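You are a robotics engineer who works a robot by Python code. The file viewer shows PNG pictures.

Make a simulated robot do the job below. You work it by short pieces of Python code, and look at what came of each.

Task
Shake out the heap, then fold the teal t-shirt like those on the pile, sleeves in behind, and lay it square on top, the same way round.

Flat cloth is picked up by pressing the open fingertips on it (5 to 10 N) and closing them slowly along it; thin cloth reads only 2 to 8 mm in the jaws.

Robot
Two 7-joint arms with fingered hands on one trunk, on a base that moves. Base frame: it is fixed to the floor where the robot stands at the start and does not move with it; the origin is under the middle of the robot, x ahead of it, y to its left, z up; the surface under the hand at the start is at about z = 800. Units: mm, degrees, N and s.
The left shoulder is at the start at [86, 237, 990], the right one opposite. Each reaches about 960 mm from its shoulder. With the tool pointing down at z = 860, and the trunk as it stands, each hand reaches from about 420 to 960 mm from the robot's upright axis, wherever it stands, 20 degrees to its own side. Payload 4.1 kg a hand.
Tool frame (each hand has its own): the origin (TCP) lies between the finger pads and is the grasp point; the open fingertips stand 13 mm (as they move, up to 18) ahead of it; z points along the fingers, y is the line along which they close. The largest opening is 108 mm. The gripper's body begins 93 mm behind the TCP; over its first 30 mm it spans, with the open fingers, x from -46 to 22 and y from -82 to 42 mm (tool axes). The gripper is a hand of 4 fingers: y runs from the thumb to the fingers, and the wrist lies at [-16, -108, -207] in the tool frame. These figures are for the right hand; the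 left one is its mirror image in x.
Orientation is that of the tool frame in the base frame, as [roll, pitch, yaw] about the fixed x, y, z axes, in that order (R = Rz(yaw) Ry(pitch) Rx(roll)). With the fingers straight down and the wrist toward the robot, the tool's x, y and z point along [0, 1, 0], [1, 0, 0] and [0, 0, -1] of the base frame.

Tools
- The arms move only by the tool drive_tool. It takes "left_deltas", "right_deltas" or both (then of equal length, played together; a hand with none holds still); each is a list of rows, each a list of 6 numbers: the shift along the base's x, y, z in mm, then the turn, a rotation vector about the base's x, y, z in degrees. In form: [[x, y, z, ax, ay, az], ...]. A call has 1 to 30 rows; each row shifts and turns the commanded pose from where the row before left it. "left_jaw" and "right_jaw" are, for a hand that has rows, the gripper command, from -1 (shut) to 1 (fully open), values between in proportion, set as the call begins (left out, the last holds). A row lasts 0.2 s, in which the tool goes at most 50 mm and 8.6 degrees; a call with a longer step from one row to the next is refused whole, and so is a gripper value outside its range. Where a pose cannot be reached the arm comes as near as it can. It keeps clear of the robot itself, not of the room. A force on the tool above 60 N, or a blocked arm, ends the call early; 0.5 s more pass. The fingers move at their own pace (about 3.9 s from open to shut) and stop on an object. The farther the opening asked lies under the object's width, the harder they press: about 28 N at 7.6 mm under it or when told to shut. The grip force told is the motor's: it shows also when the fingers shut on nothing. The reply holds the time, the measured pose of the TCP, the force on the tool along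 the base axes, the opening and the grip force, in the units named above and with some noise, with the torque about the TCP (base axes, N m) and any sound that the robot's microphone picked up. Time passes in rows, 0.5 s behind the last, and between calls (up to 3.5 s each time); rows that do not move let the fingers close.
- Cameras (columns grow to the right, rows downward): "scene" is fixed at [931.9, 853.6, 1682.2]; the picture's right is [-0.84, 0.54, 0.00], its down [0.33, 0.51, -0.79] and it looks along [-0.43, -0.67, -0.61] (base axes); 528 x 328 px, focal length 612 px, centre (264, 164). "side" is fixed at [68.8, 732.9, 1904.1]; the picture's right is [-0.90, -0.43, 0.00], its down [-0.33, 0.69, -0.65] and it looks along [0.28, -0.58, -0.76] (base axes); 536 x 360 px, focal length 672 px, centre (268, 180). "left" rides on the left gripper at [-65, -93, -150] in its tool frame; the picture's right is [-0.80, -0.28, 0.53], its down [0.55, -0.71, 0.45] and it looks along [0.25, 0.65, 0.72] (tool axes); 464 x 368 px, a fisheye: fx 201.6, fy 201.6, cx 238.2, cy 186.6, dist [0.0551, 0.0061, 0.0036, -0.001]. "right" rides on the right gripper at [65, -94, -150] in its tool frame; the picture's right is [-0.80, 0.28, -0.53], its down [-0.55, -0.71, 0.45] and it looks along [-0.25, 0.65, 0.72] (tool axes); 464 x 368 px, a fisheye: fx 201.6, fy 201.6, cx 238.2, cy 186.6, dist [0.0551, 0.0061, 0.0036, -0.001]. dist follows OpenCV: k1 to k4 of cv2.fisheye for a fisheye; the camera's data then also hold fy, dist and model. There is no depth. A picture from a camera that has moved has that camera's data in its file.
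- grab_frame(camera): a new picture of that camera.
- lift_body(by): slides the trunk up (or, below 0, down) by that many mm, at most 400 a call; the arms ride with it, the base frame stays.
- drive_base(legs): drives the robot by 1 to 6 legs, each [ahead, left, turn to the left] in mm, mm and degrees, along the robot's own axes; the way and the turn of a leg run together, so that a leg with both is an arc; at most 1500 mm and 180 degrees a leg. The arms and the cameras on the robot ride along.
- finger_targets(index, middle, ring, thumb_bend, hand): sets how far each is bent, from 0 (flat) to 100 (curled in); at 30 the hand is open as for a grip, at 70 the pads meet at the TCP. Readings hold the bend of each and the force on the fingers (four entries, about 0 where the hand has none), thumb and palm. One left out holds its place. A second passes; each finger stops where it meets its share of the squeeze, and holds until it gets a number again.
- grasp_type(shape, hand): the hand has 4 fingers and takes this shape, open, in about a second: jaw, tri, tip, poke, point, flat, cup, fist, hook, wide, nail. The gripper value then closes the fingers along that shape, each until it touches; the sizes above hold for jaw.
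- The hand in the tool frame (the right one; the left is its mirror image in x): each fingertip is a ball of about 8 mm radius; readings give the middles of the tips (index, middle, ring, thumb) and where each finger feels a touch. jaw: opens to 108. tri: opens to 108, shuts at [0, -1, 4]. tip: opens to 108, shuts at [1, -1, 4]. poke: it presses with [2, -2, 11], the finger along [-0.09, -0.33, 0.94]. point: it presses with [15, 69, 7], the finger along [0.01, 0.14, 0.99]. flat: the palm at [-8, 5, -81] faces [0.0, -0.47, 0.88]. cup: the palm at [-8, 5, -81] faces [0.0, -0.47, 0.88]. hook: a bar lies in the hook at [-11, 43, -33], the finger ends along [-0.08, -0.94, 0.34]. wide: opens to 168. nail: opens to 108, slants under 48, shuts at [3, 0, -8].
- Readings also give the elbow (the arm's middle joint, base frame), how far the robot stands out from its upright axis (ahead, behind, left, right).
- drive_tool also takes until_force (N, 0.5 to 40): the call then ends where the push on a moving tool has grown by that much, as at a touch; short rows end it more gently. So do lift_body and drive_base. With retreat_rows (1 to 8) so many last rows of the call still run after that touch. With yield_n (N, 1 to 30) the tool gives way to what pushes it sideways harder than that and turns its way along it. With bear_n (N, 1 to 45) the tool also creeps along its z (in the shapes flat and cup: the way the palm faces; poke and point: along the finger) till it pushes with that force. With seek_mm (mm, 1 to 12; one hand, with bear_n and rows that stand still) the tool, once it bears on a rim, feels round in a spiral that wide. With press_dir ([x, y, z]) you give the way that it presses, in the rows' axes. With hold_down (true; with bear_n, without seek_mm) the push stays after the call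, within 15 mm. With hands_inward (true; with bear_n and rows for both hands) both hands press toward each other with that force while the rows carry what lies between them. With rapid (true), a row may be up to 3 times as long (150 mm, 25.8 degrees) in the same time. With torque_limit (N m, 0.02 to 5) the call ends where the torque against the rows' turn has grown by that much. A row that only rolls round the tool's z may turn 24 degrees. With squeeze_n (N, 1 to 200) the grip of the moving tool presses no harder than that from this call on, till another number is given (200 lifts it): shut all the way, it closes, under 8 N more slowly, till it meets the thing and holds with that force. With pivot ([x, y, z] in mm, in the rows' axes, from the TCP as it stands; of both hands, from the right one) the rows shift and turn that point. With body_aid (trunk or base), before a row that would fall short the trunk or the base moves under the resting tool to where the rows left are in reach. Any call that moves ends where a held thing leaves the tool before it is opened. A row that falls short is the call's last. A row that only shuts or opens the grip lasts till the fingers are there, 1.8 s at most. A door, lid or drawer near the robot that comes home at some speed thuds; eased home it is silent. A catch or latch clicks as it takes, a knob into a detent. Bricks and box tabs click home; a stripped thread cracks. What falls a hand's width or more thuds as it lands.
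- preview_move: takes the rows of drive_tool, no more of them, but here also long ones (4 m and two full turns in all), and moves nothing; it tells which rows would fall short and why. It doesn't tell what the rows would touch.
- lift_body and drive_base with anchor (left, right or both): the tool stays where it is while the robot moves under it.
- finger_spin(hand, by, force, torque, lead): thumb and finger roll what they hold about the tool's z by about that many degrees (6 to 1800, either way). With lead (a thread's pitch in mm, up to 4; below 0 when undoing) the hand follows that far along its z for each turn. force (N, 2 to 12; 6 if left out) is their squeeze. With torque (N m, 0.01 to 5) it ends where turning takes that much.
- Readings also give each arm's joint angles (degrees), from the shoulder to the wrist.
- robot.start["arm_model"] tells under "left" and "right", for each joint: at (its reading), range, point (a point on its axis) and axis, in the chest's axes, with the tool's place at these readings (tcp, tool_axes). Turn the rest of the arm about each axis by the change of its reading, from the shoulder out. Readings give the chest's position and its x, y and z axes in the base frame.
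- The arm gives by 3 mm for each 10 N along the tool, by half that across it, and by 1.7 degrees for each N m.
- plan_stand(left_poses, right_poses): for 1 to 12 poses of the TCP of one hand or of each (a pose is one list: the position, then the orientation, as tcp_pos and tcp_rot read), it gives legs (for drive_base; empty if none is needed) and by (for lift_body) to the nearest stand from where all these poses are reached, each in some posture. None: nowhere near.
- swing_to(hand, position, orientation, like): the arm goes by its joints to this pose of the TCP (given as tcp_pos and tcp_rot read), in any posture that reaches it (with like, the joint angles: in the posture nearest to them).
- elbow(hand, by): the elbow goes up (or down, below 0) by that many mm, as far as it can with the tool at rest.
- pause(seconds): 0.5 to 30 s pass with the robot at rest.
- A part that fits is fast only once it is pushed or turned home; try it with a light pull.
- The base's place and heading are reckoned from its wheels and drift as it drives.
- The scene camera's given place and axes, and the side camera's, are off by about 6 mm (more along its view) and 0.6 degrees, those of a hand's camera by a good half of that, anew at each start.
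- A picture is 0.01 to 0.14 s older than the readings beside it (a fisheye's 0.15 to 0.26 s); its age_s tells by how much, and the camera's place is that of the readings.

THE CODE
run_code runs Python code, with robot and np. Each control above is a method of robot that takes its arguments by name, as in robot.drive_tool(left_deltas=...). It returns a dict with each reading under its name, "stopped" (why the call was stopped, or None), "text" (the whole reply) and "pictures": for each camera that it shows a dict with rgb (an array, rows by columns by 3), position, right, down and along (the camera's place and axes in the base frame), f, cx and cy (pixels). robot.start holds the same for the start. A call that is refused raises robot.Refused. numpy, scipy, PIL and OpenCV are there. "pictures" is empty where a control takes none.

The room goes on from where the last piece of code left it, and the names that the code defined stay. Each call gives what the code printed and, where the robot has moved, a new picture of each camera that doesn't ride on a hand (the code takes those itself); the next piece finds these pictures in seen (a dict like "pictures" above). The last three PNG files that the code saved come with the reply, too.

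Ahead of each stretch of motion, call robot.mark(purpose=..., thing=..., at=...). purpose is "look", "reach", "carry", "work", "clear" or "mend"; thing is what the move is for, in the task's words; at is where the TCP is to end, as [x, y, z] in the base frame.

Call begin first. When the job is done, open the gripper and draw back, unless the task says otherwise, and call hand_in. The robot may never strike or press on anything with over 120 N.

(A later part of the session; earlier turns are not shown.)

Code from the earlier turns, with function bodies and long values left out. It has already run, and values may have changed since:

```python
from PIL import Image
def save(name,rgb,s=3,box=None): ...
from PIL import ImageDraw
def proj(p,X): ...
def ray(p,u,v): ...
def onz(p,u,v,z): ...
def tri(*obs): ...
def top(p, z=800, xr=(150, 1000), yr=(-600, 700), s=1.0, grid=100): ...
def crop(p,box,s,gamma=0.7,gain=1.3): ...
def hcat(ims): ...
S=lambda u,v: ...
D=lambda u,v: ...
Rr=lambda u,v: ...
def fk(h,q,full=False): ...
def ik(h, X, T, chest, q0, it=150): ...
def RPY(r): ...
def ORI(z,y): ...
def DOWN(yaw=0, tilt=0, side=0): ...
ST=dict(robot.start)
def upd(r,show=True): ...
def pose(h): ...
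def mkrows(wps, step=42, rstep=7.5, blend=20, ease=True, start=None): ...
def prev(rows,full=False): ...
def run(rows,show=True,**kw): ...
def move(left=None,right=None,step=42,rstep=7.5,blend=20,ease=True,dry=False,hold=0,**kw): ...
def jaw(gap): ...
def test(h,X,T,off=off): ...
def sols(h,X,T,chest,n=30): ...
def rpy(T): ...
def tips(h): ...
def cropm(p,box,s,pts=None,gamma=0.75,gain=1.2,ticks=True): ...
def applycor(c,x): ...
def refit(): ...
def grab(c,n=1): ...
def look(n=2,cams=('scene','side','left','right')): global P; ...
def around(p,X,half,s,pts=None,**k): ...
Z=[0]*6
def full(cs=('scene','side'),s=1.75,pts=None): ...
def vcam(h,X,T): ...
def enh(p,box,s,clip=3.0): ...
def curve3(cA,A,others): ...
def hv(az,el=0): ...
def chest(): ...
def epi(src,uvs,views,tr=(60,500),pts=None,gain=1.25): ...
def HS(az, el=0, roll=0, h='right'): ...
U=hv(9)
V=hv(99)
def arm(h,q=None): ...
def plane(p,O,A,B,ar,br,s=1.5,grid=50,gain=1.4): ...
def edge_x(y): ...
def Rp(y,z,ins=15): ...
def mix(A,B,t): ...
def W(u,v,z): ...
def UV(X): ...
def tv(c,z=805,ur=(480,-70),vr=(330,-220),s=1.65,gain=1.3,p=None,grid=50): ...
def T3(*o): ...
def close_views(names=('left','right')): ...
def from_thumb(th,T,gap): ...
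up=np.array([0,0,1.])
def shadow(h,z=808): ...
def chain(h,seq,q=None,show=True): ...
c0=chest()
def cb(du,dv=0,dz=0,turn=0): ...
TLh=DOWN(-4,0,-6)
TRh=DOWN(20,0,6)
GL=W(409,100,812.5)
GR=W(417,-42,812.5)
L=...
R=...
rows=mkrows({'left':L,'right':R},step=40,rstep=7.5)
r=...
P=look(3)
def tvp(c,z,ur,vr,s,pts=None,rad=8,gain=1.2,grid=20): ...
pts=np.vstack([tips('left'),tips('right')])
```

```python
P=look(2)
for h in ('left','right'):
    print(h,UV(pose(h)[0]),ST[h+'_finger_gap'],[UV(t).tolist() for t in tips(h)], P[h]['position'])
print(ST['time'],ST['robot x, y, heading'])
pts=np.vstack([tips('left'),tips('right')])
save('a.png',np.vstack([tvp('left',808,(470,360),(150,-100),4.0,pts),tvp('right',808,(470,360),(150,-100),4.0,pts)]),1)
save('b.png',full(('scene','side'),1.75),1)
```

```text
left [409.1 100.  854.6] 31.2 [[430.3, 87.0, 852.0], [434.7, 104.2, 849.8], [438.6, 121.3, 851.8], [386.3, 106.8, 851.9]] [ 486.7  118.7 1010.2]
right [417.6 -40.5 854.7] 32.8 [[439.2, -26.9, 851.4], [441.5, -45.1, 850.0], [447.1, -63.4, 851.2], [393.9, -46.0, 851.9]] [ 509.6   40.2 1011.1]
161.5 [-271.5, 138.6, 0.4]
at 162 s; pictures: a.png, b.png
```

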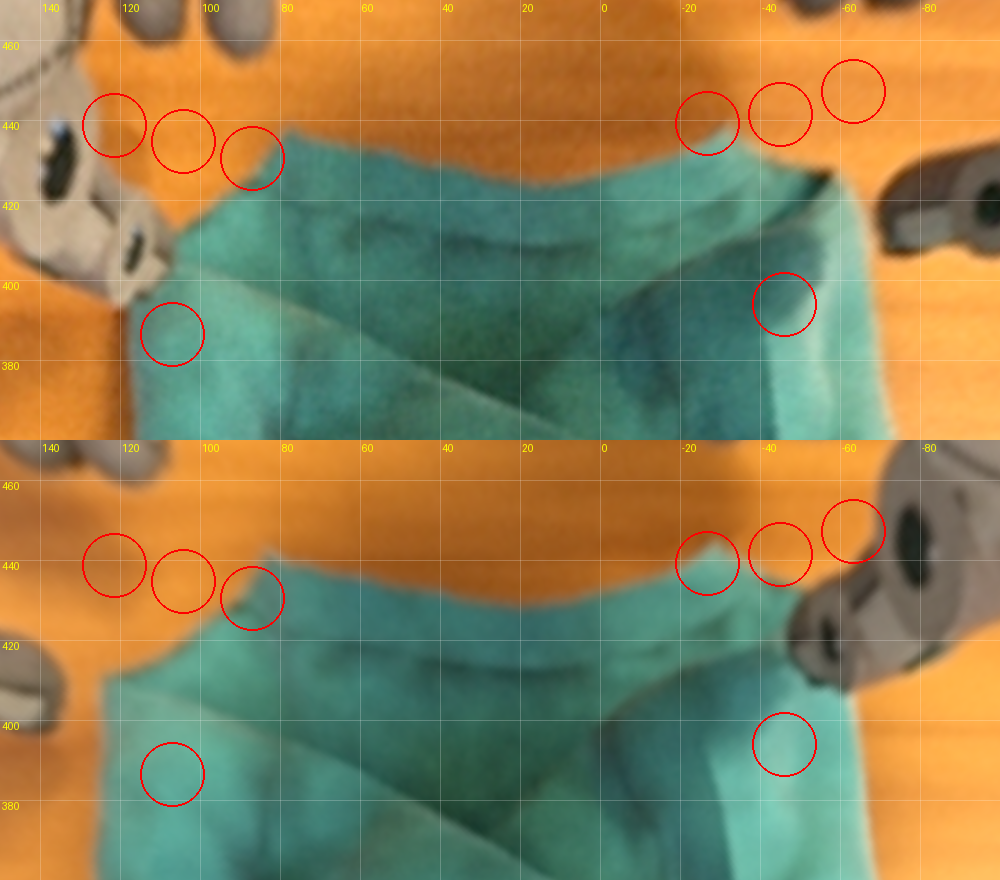

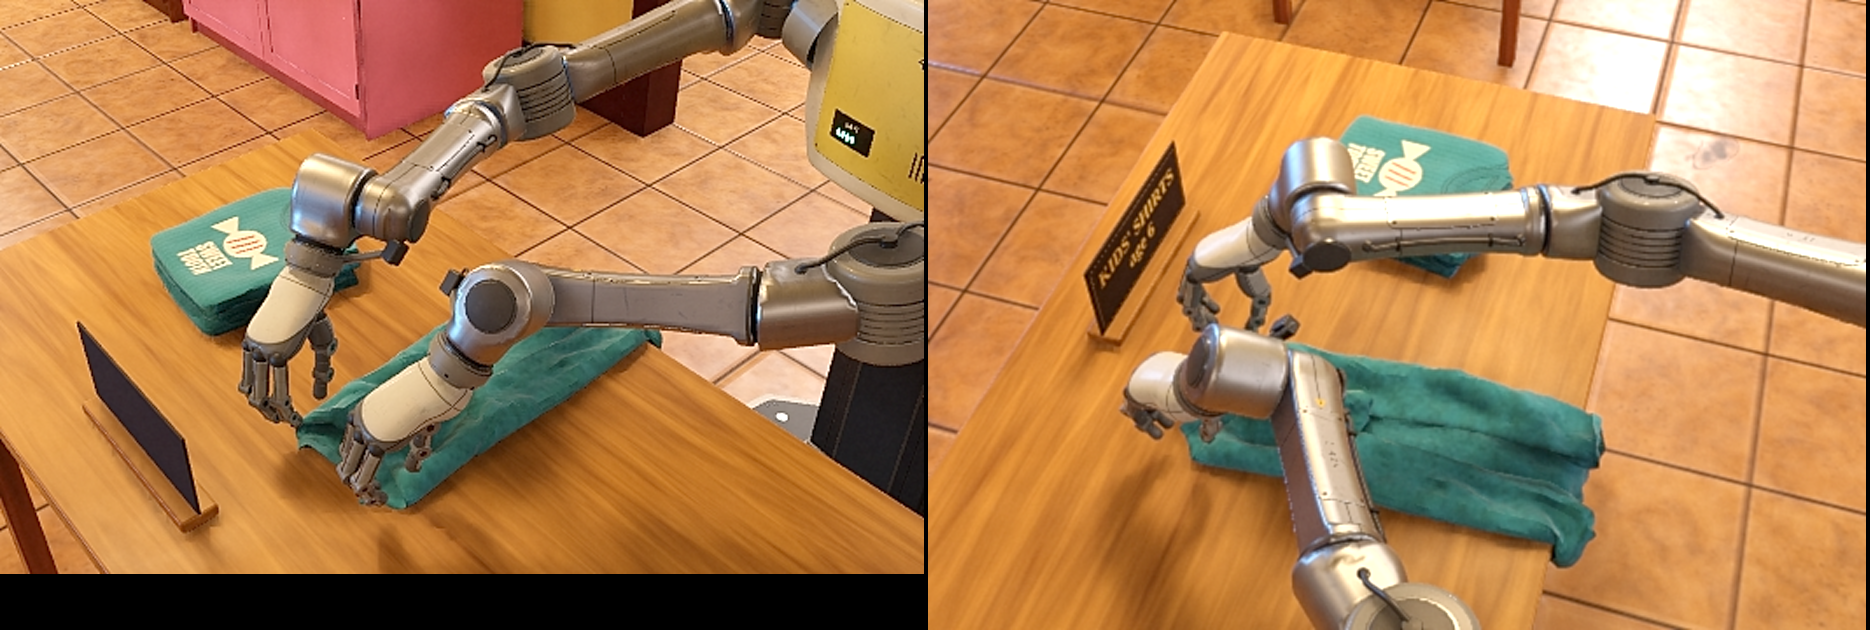

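```python
TLh=DOWN(-4,-3,-6); TRh=DOWN(20,-3,6)
GL=W(410,96,813.3); GR=W(420,-41,813.3)
L=[(GL+up*22,TLh),(GL,TLh)]; R=[(GR+up*22,TRh),(GR,TRh)]
r=move(left=L,right=R,step=12,dry=True)
if 'every row' in r['text']:
    r=move(left=L,right=R,step=12,left_jaw=jaw(40),right_jaw=jaw(40))
    for h in ('left','right'):
        print(h,UV(pose(h)[0]),[UV(t).tolist() for t in tips(h)])
    P=look(1); close_views()
```

```text
5 rows
preview: every row is in reach
left fingertips at the last pose, as now bent (base frame): [[609.0, 149.0, 809.0], [610.0, 167.0, 807.0], [611.0, 185.0, 808.0], [562.0, 162.0, 811.0]]
right fingertips at the last pose, as now bent (base frame): [[636.0, 41.0, 809.0], [641.0, 23.0, 807.0], [649.0, 6.0, 809.0], [594.0, 16.0, 811.0]]
t 162.9 stopped: None
  left [585.9, 158.2, 815.5] [-177.1, 6.1, 86.3] F [1.3, -0.7, 5.0] gap 38.8 grip 0.1 ff [0.1, 2.1, 0.0, 0.0, 0.0, 0.0] q [82.0, 21.0, -82.0, 53.0, 65.0, -51.0, 57.0]
  right [619.1, 25.2, 814.9] [-177.1, -6.0, 109.4] F [-0.5, 1.9, 3.8] gap 40.0 grip 0.0 ff [0.0, 3.4, 0.1, 0.0, 0.0, 0.1] q [77.0, 18.0, -53.0, 31.0, 70.0, -54.0, 6.0]
  > left joints allow a turn about the tool's z of: [30.0, -30.0]
  > right joints allow a turn about the tool's z of: [30.0, 0.0]
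left [409.8  95.3 815.5] [[434.4, 79.9, 811.8], [439.0, 98.0, 808.7], [443.5, 115.9, 810.3], [383.0, 103.3, 813.8]]
right [421.8 -41.3 814.9] [[446.6, -27.2, 810.3], [450.0, -45.6, 808.4], [454.9, -63.4, 810.5], [394.7, -47.1, 812.5]]
at 163 s; pictures: scene, side, a.png, b.png
```

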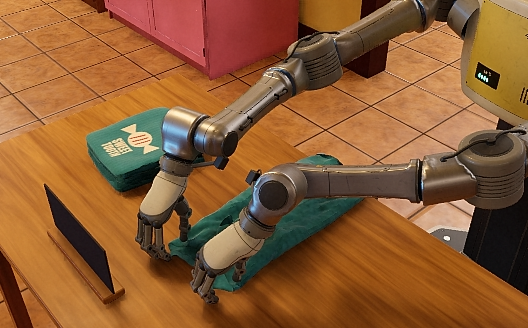

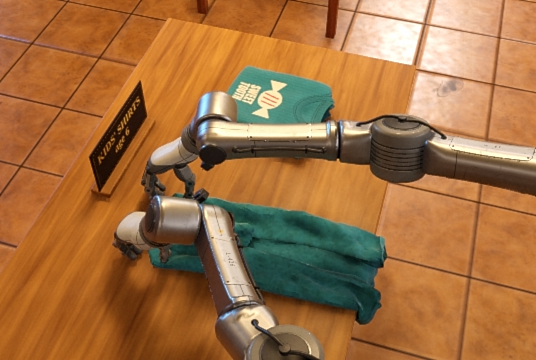

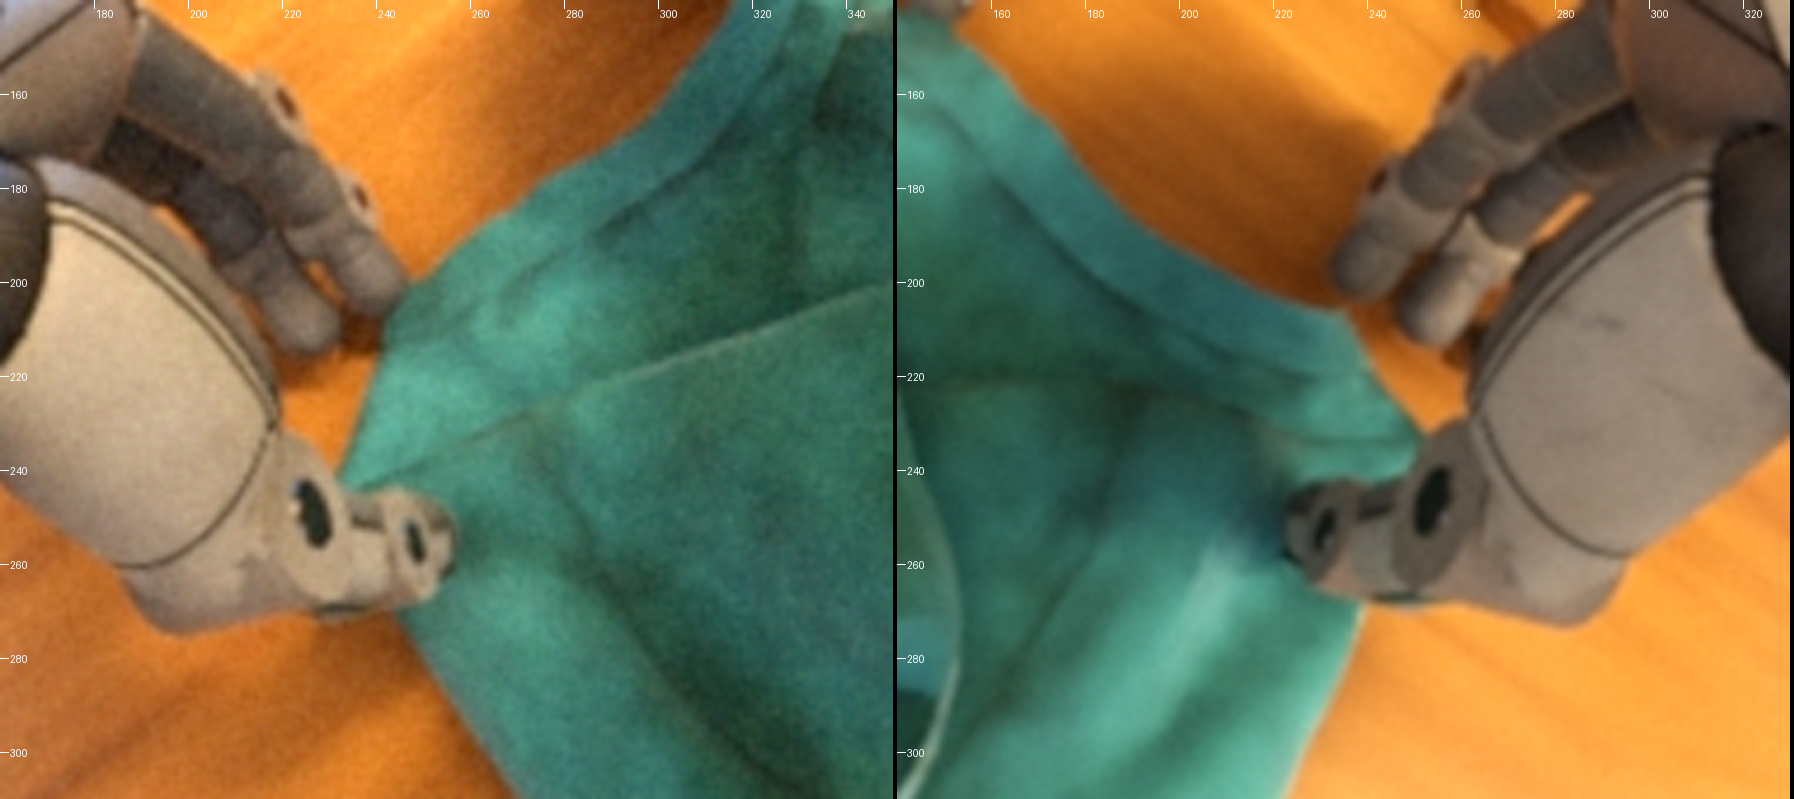

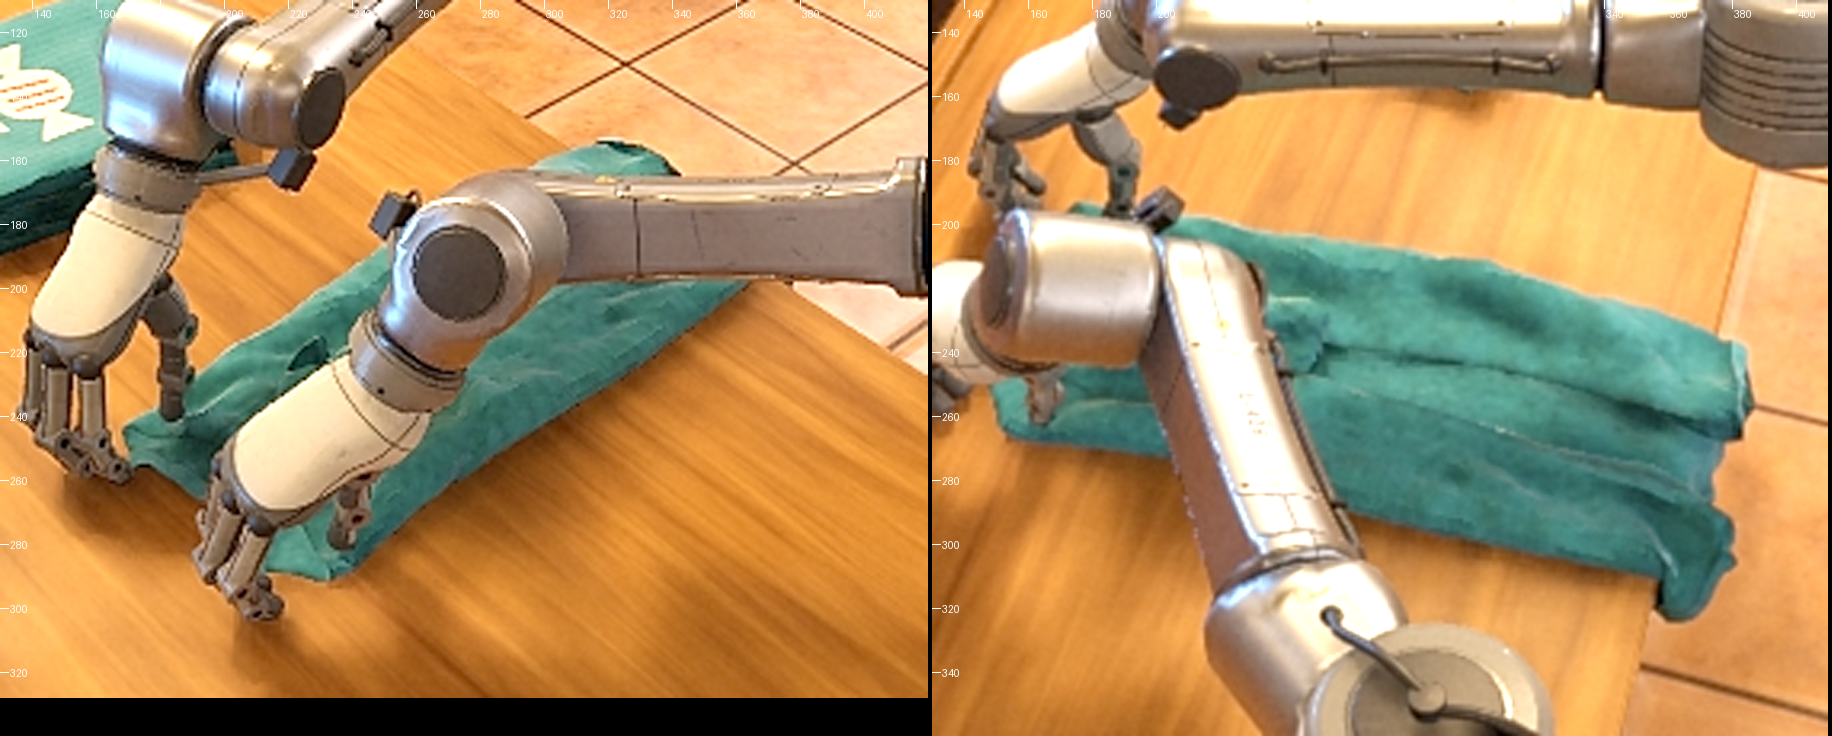

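```python
r=run({'left':[Z]*4,'right':[Z]*4},left_jaw=-1,right_jaw=-1)
P=look(2); close_views()
for h in ('left','right'):
    print(h,UV(pose(h)[0]),[UV(t).tolist() for t in tips(h)])
```

```text
t 166.2 stopped: None
  left [586.0, 158.1, 815.5] [-177.0, 6.1, 86.3] F [1.4, -0.9, 5.2] gap 0.0 grip 27.8 ff [0.1, 0.0, 0.0, 0.0, 0.0, 0.0] q [82.0, 21.0, -82.0, 53.0, 66.0, -51.0, 56.0]
  right [618.6, 24.6, 814.7] [-176.9, -6.1, 109.4] F [-1.4, 0.3, 3.6] gap 0.0 grip 27.8 ff [0.1, 0.0, 0.0, 0.1, 0.0, 0.1] q [77.0, 18.0, -53.0, 31.0, 70.0, -54.0, 6.0]
  > left joints allow a turn about the tool's z of: [30.0, -30.0]
  > right joints allow a turn about the tool's z of: [30.0, 0.0]
left [409.9  95.1 815.5] [[412.4, 82.6, 810.0], [413.8, 104.5, 810.8], [415.4, 122.7, 812.0], [407.6, 93.9, 813.8]]
right [421.2 -41.8 814.7] [[421.1, -32.1, 811.4], [423.1, -53.4, 810.7], [426.7, -69.4, 811.2], [409.2, -43.0, 811.7]]
at 166 s; pictures: scene, side, a.png, b.png
```

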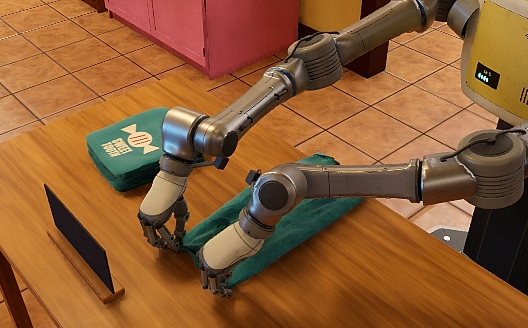

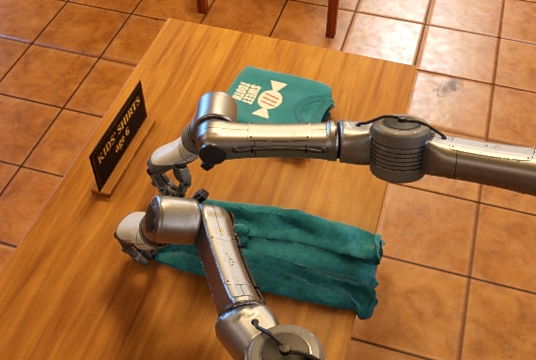

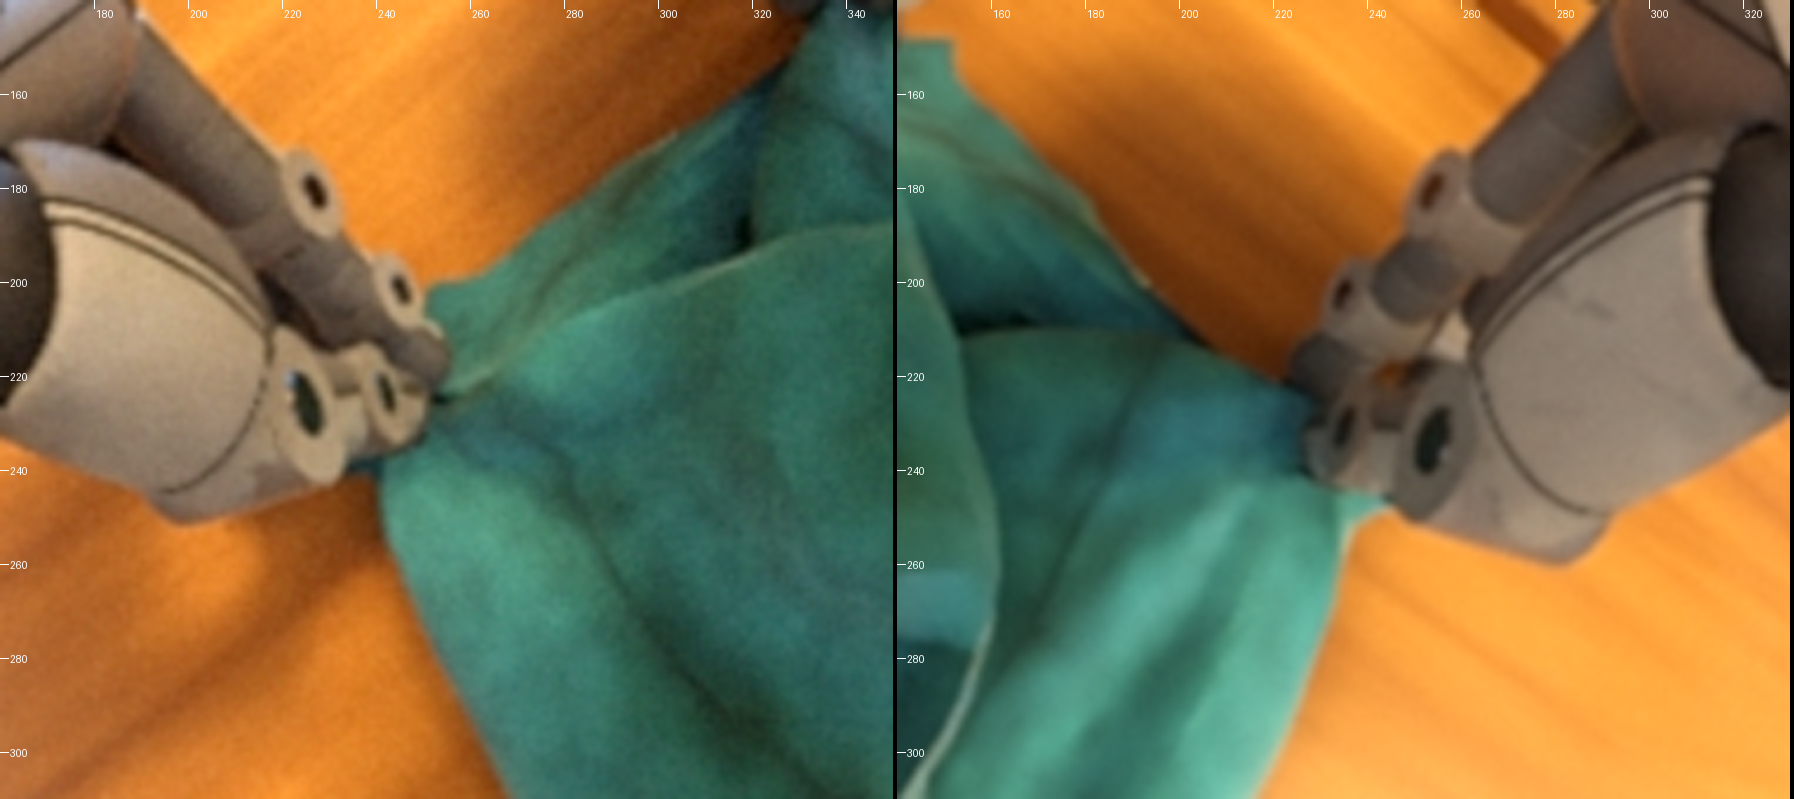

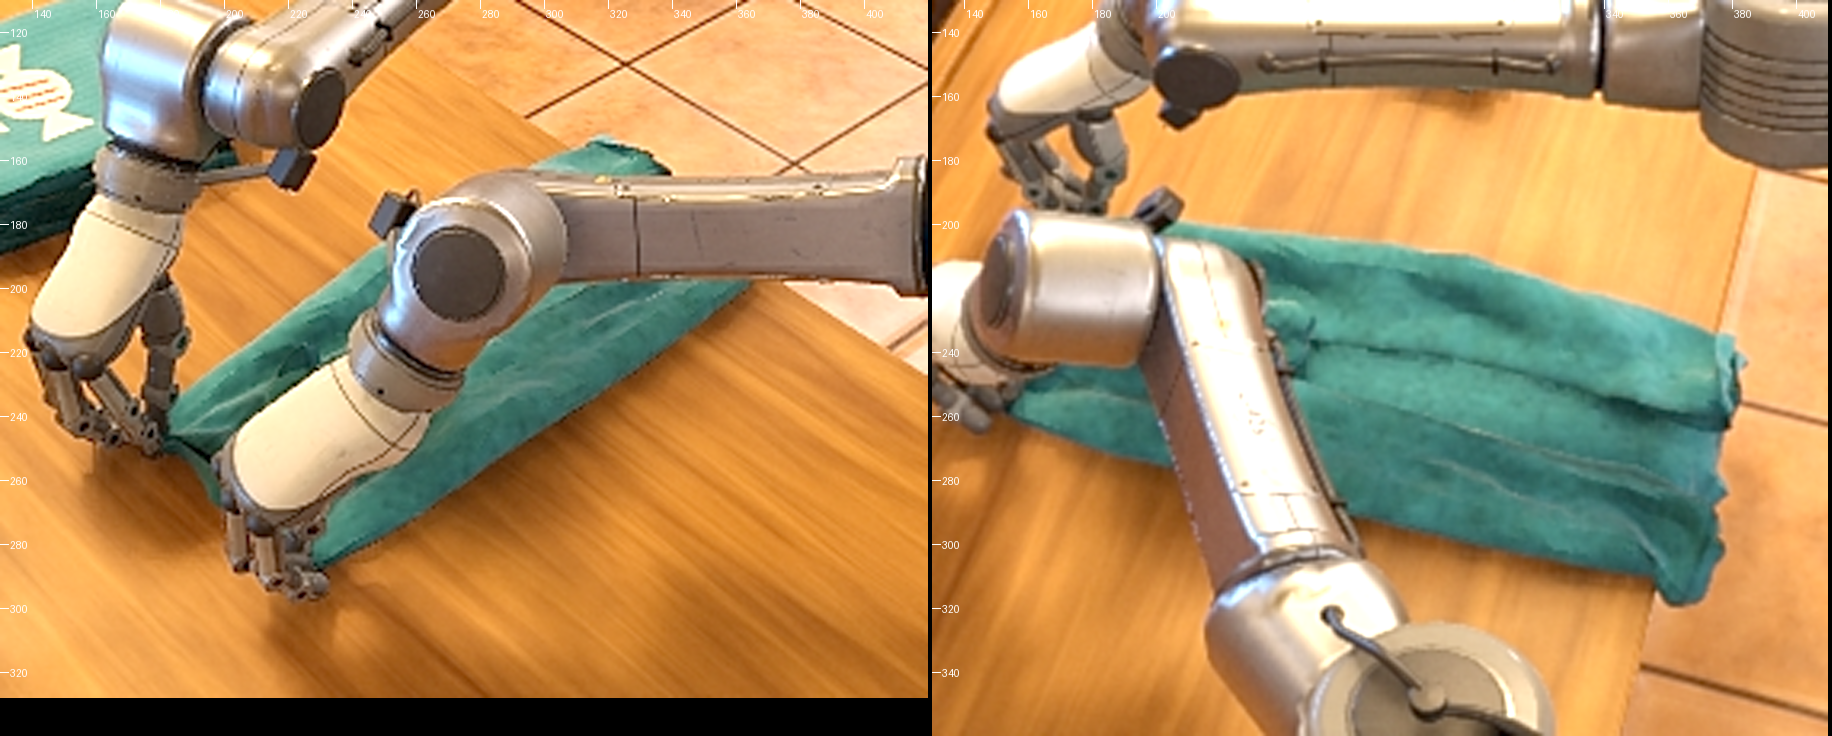

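```python
robot.mark(purpose='work',thing='fold the teal t-shirt in half, collar end over onto the hem',at=[float(x) for x in W(-25,88,835)])
side0=P['side']
L=[(W(404,95,819),DOWN(-4,-2,-6)),(W(380,95,821),DOWN(-4,0,-6))]
R=[(W(414,-42,819),DOWN(20,-2,6)),(W(389,-42,821),DOWN(20,0,6))]
r=move(left=L,right=R,step=9,blend=4)
P=look(2); close_views()
save('c.png',hcat([cropm(p,(310,215,410,335),7,None,0.7,1.5) for p in (side0,P['side'])]),1)
```

```text
t 167.9 stopped: None
  left [555.9, 153.9, 818.9] [180.0, 6.0, 86.1] F [1.7, 0.0, 1.7] gap 0.0 grip 27.8 ff [0.0, 0.0, 0.1, 0.1, 0.0, 0.1] q [80.0, 27.0, -84.0, 69.0, 56.0, -52.0, 70.0]
  right [584.5, 19.1, 819.1] [179.9, -5.9, 109.8] F [0.4, 1.2, 1.6] gap 0.0 grip 27.7 ff [0.1, 0.0, 0.1, 0.1, 0.1, 0.0] q [68.0, 30.0, -55.0, 61.0, 61.0, -56.0, 24.0]
  > left joints allow a turn about the tool's z of: [60.0, -50.0]
  > right joints allow a turn about the tool's z of: [40.0, -30.0]
at 168 s; pictures: scene, side, a.png, b.png, c.png
```

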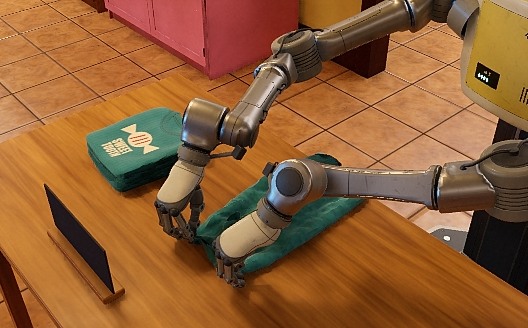

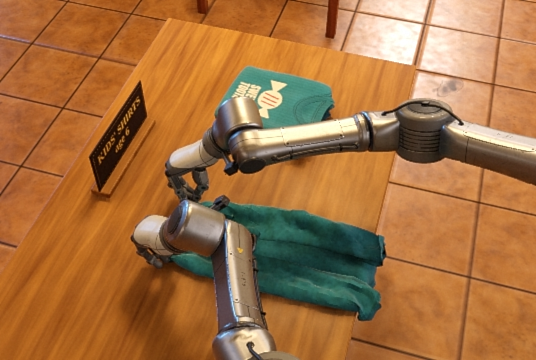

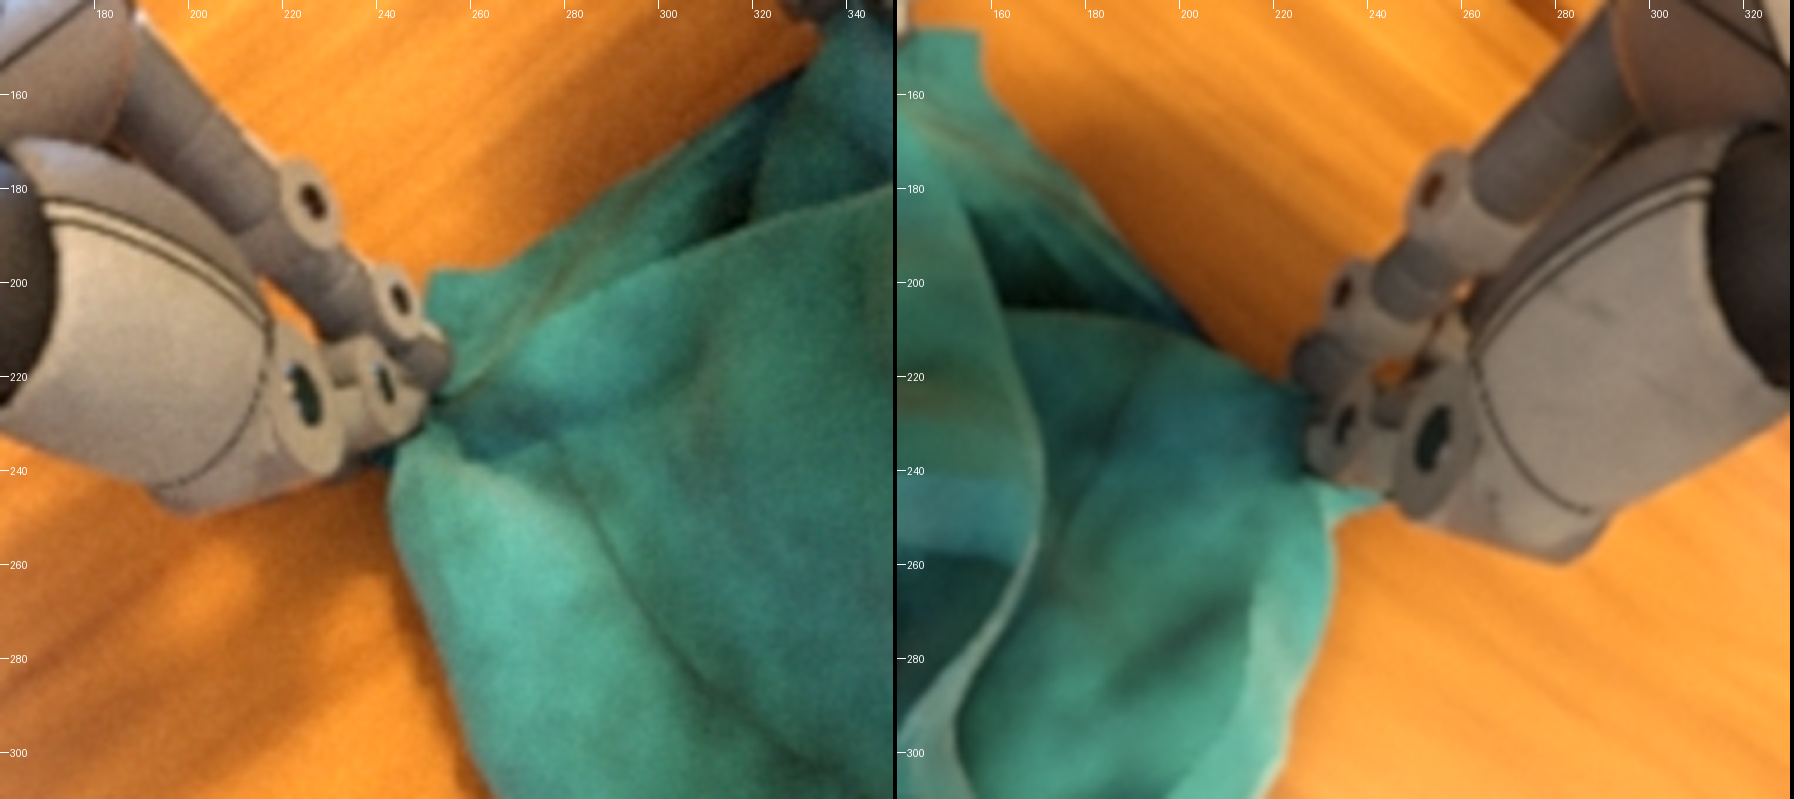

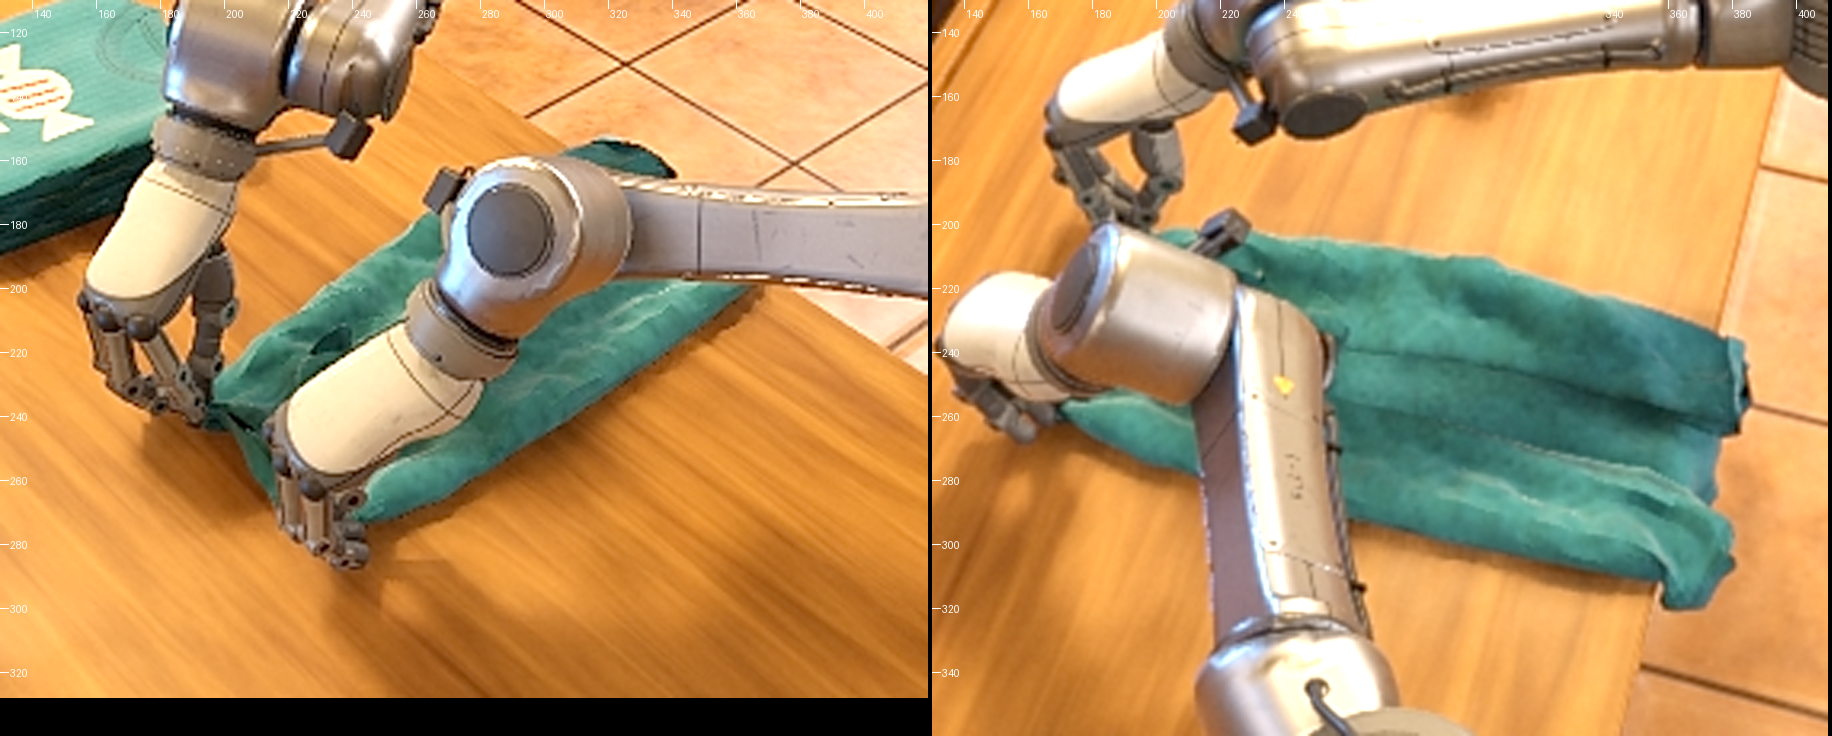

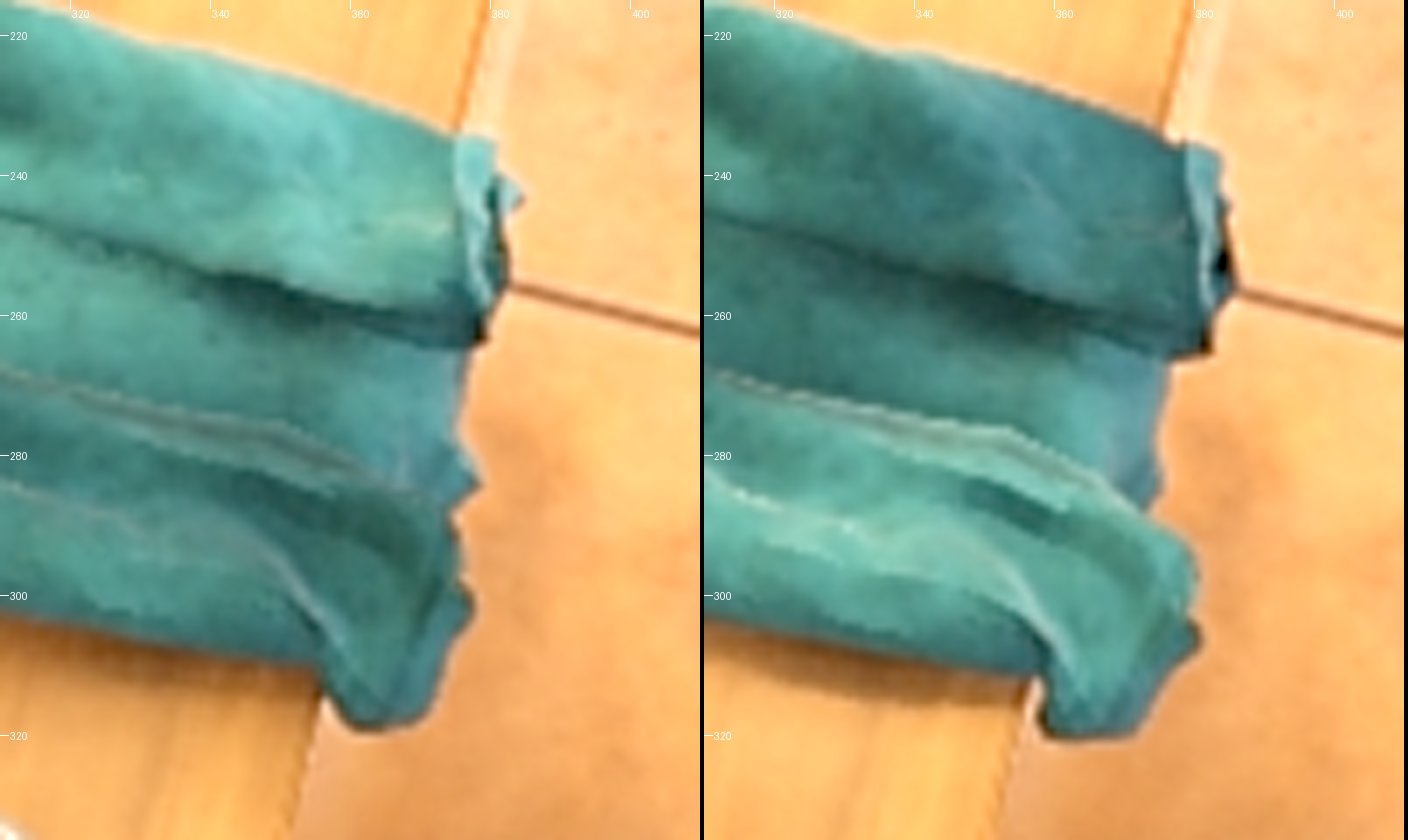

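```python
L=[(W(362,95,862),DOWN(-5,5,-6)),(W(285,93,912),DOWN(-7,20,-6))]
R=[(W(368,-42,862),DOWN(21,5,6)),(W(290,-44,912),DOWN(23,20,6))]
r=move(left=L,right=R,step=22,rstep=5)
P=look(2); close_views()
save('c.png',hcat([P['left']['rgb'],P['right']['rgb']]),2)
```

```text
t 171.1 stopped: None
  left [462.6, 136.2, 912.1] [160.1, 5.6, 80.9] F [2.2, -0.4, 1.6] gap 0.0 grip 2.8 ff [0.1, 0.1, 0.1, 0.0, 0.1, 0.1] q [78.0, 40.0, -82.0, 105.0, 23.0, -65.0, 94.0]
  right [490.0, 2.2, 912.6] [159.9, -5.8, 115.4] F [0.4, -1.3, -0.5] gap 0.0 grip 28.1 ff [0.1, 0.0, 0.0, 0.0, 0.1, 0.1] q [52.0, 48.0, -46.0, 104.0, 41.0, -52.0, 42.0]
  > left joints allow a turn about the tool's z of: [280.0, -110.0]
  > right joints allow a turn about the tool's z of: [70.0, -190.0]
at 171 s; pictures: scene, side, a.png, b.png, c.png
```

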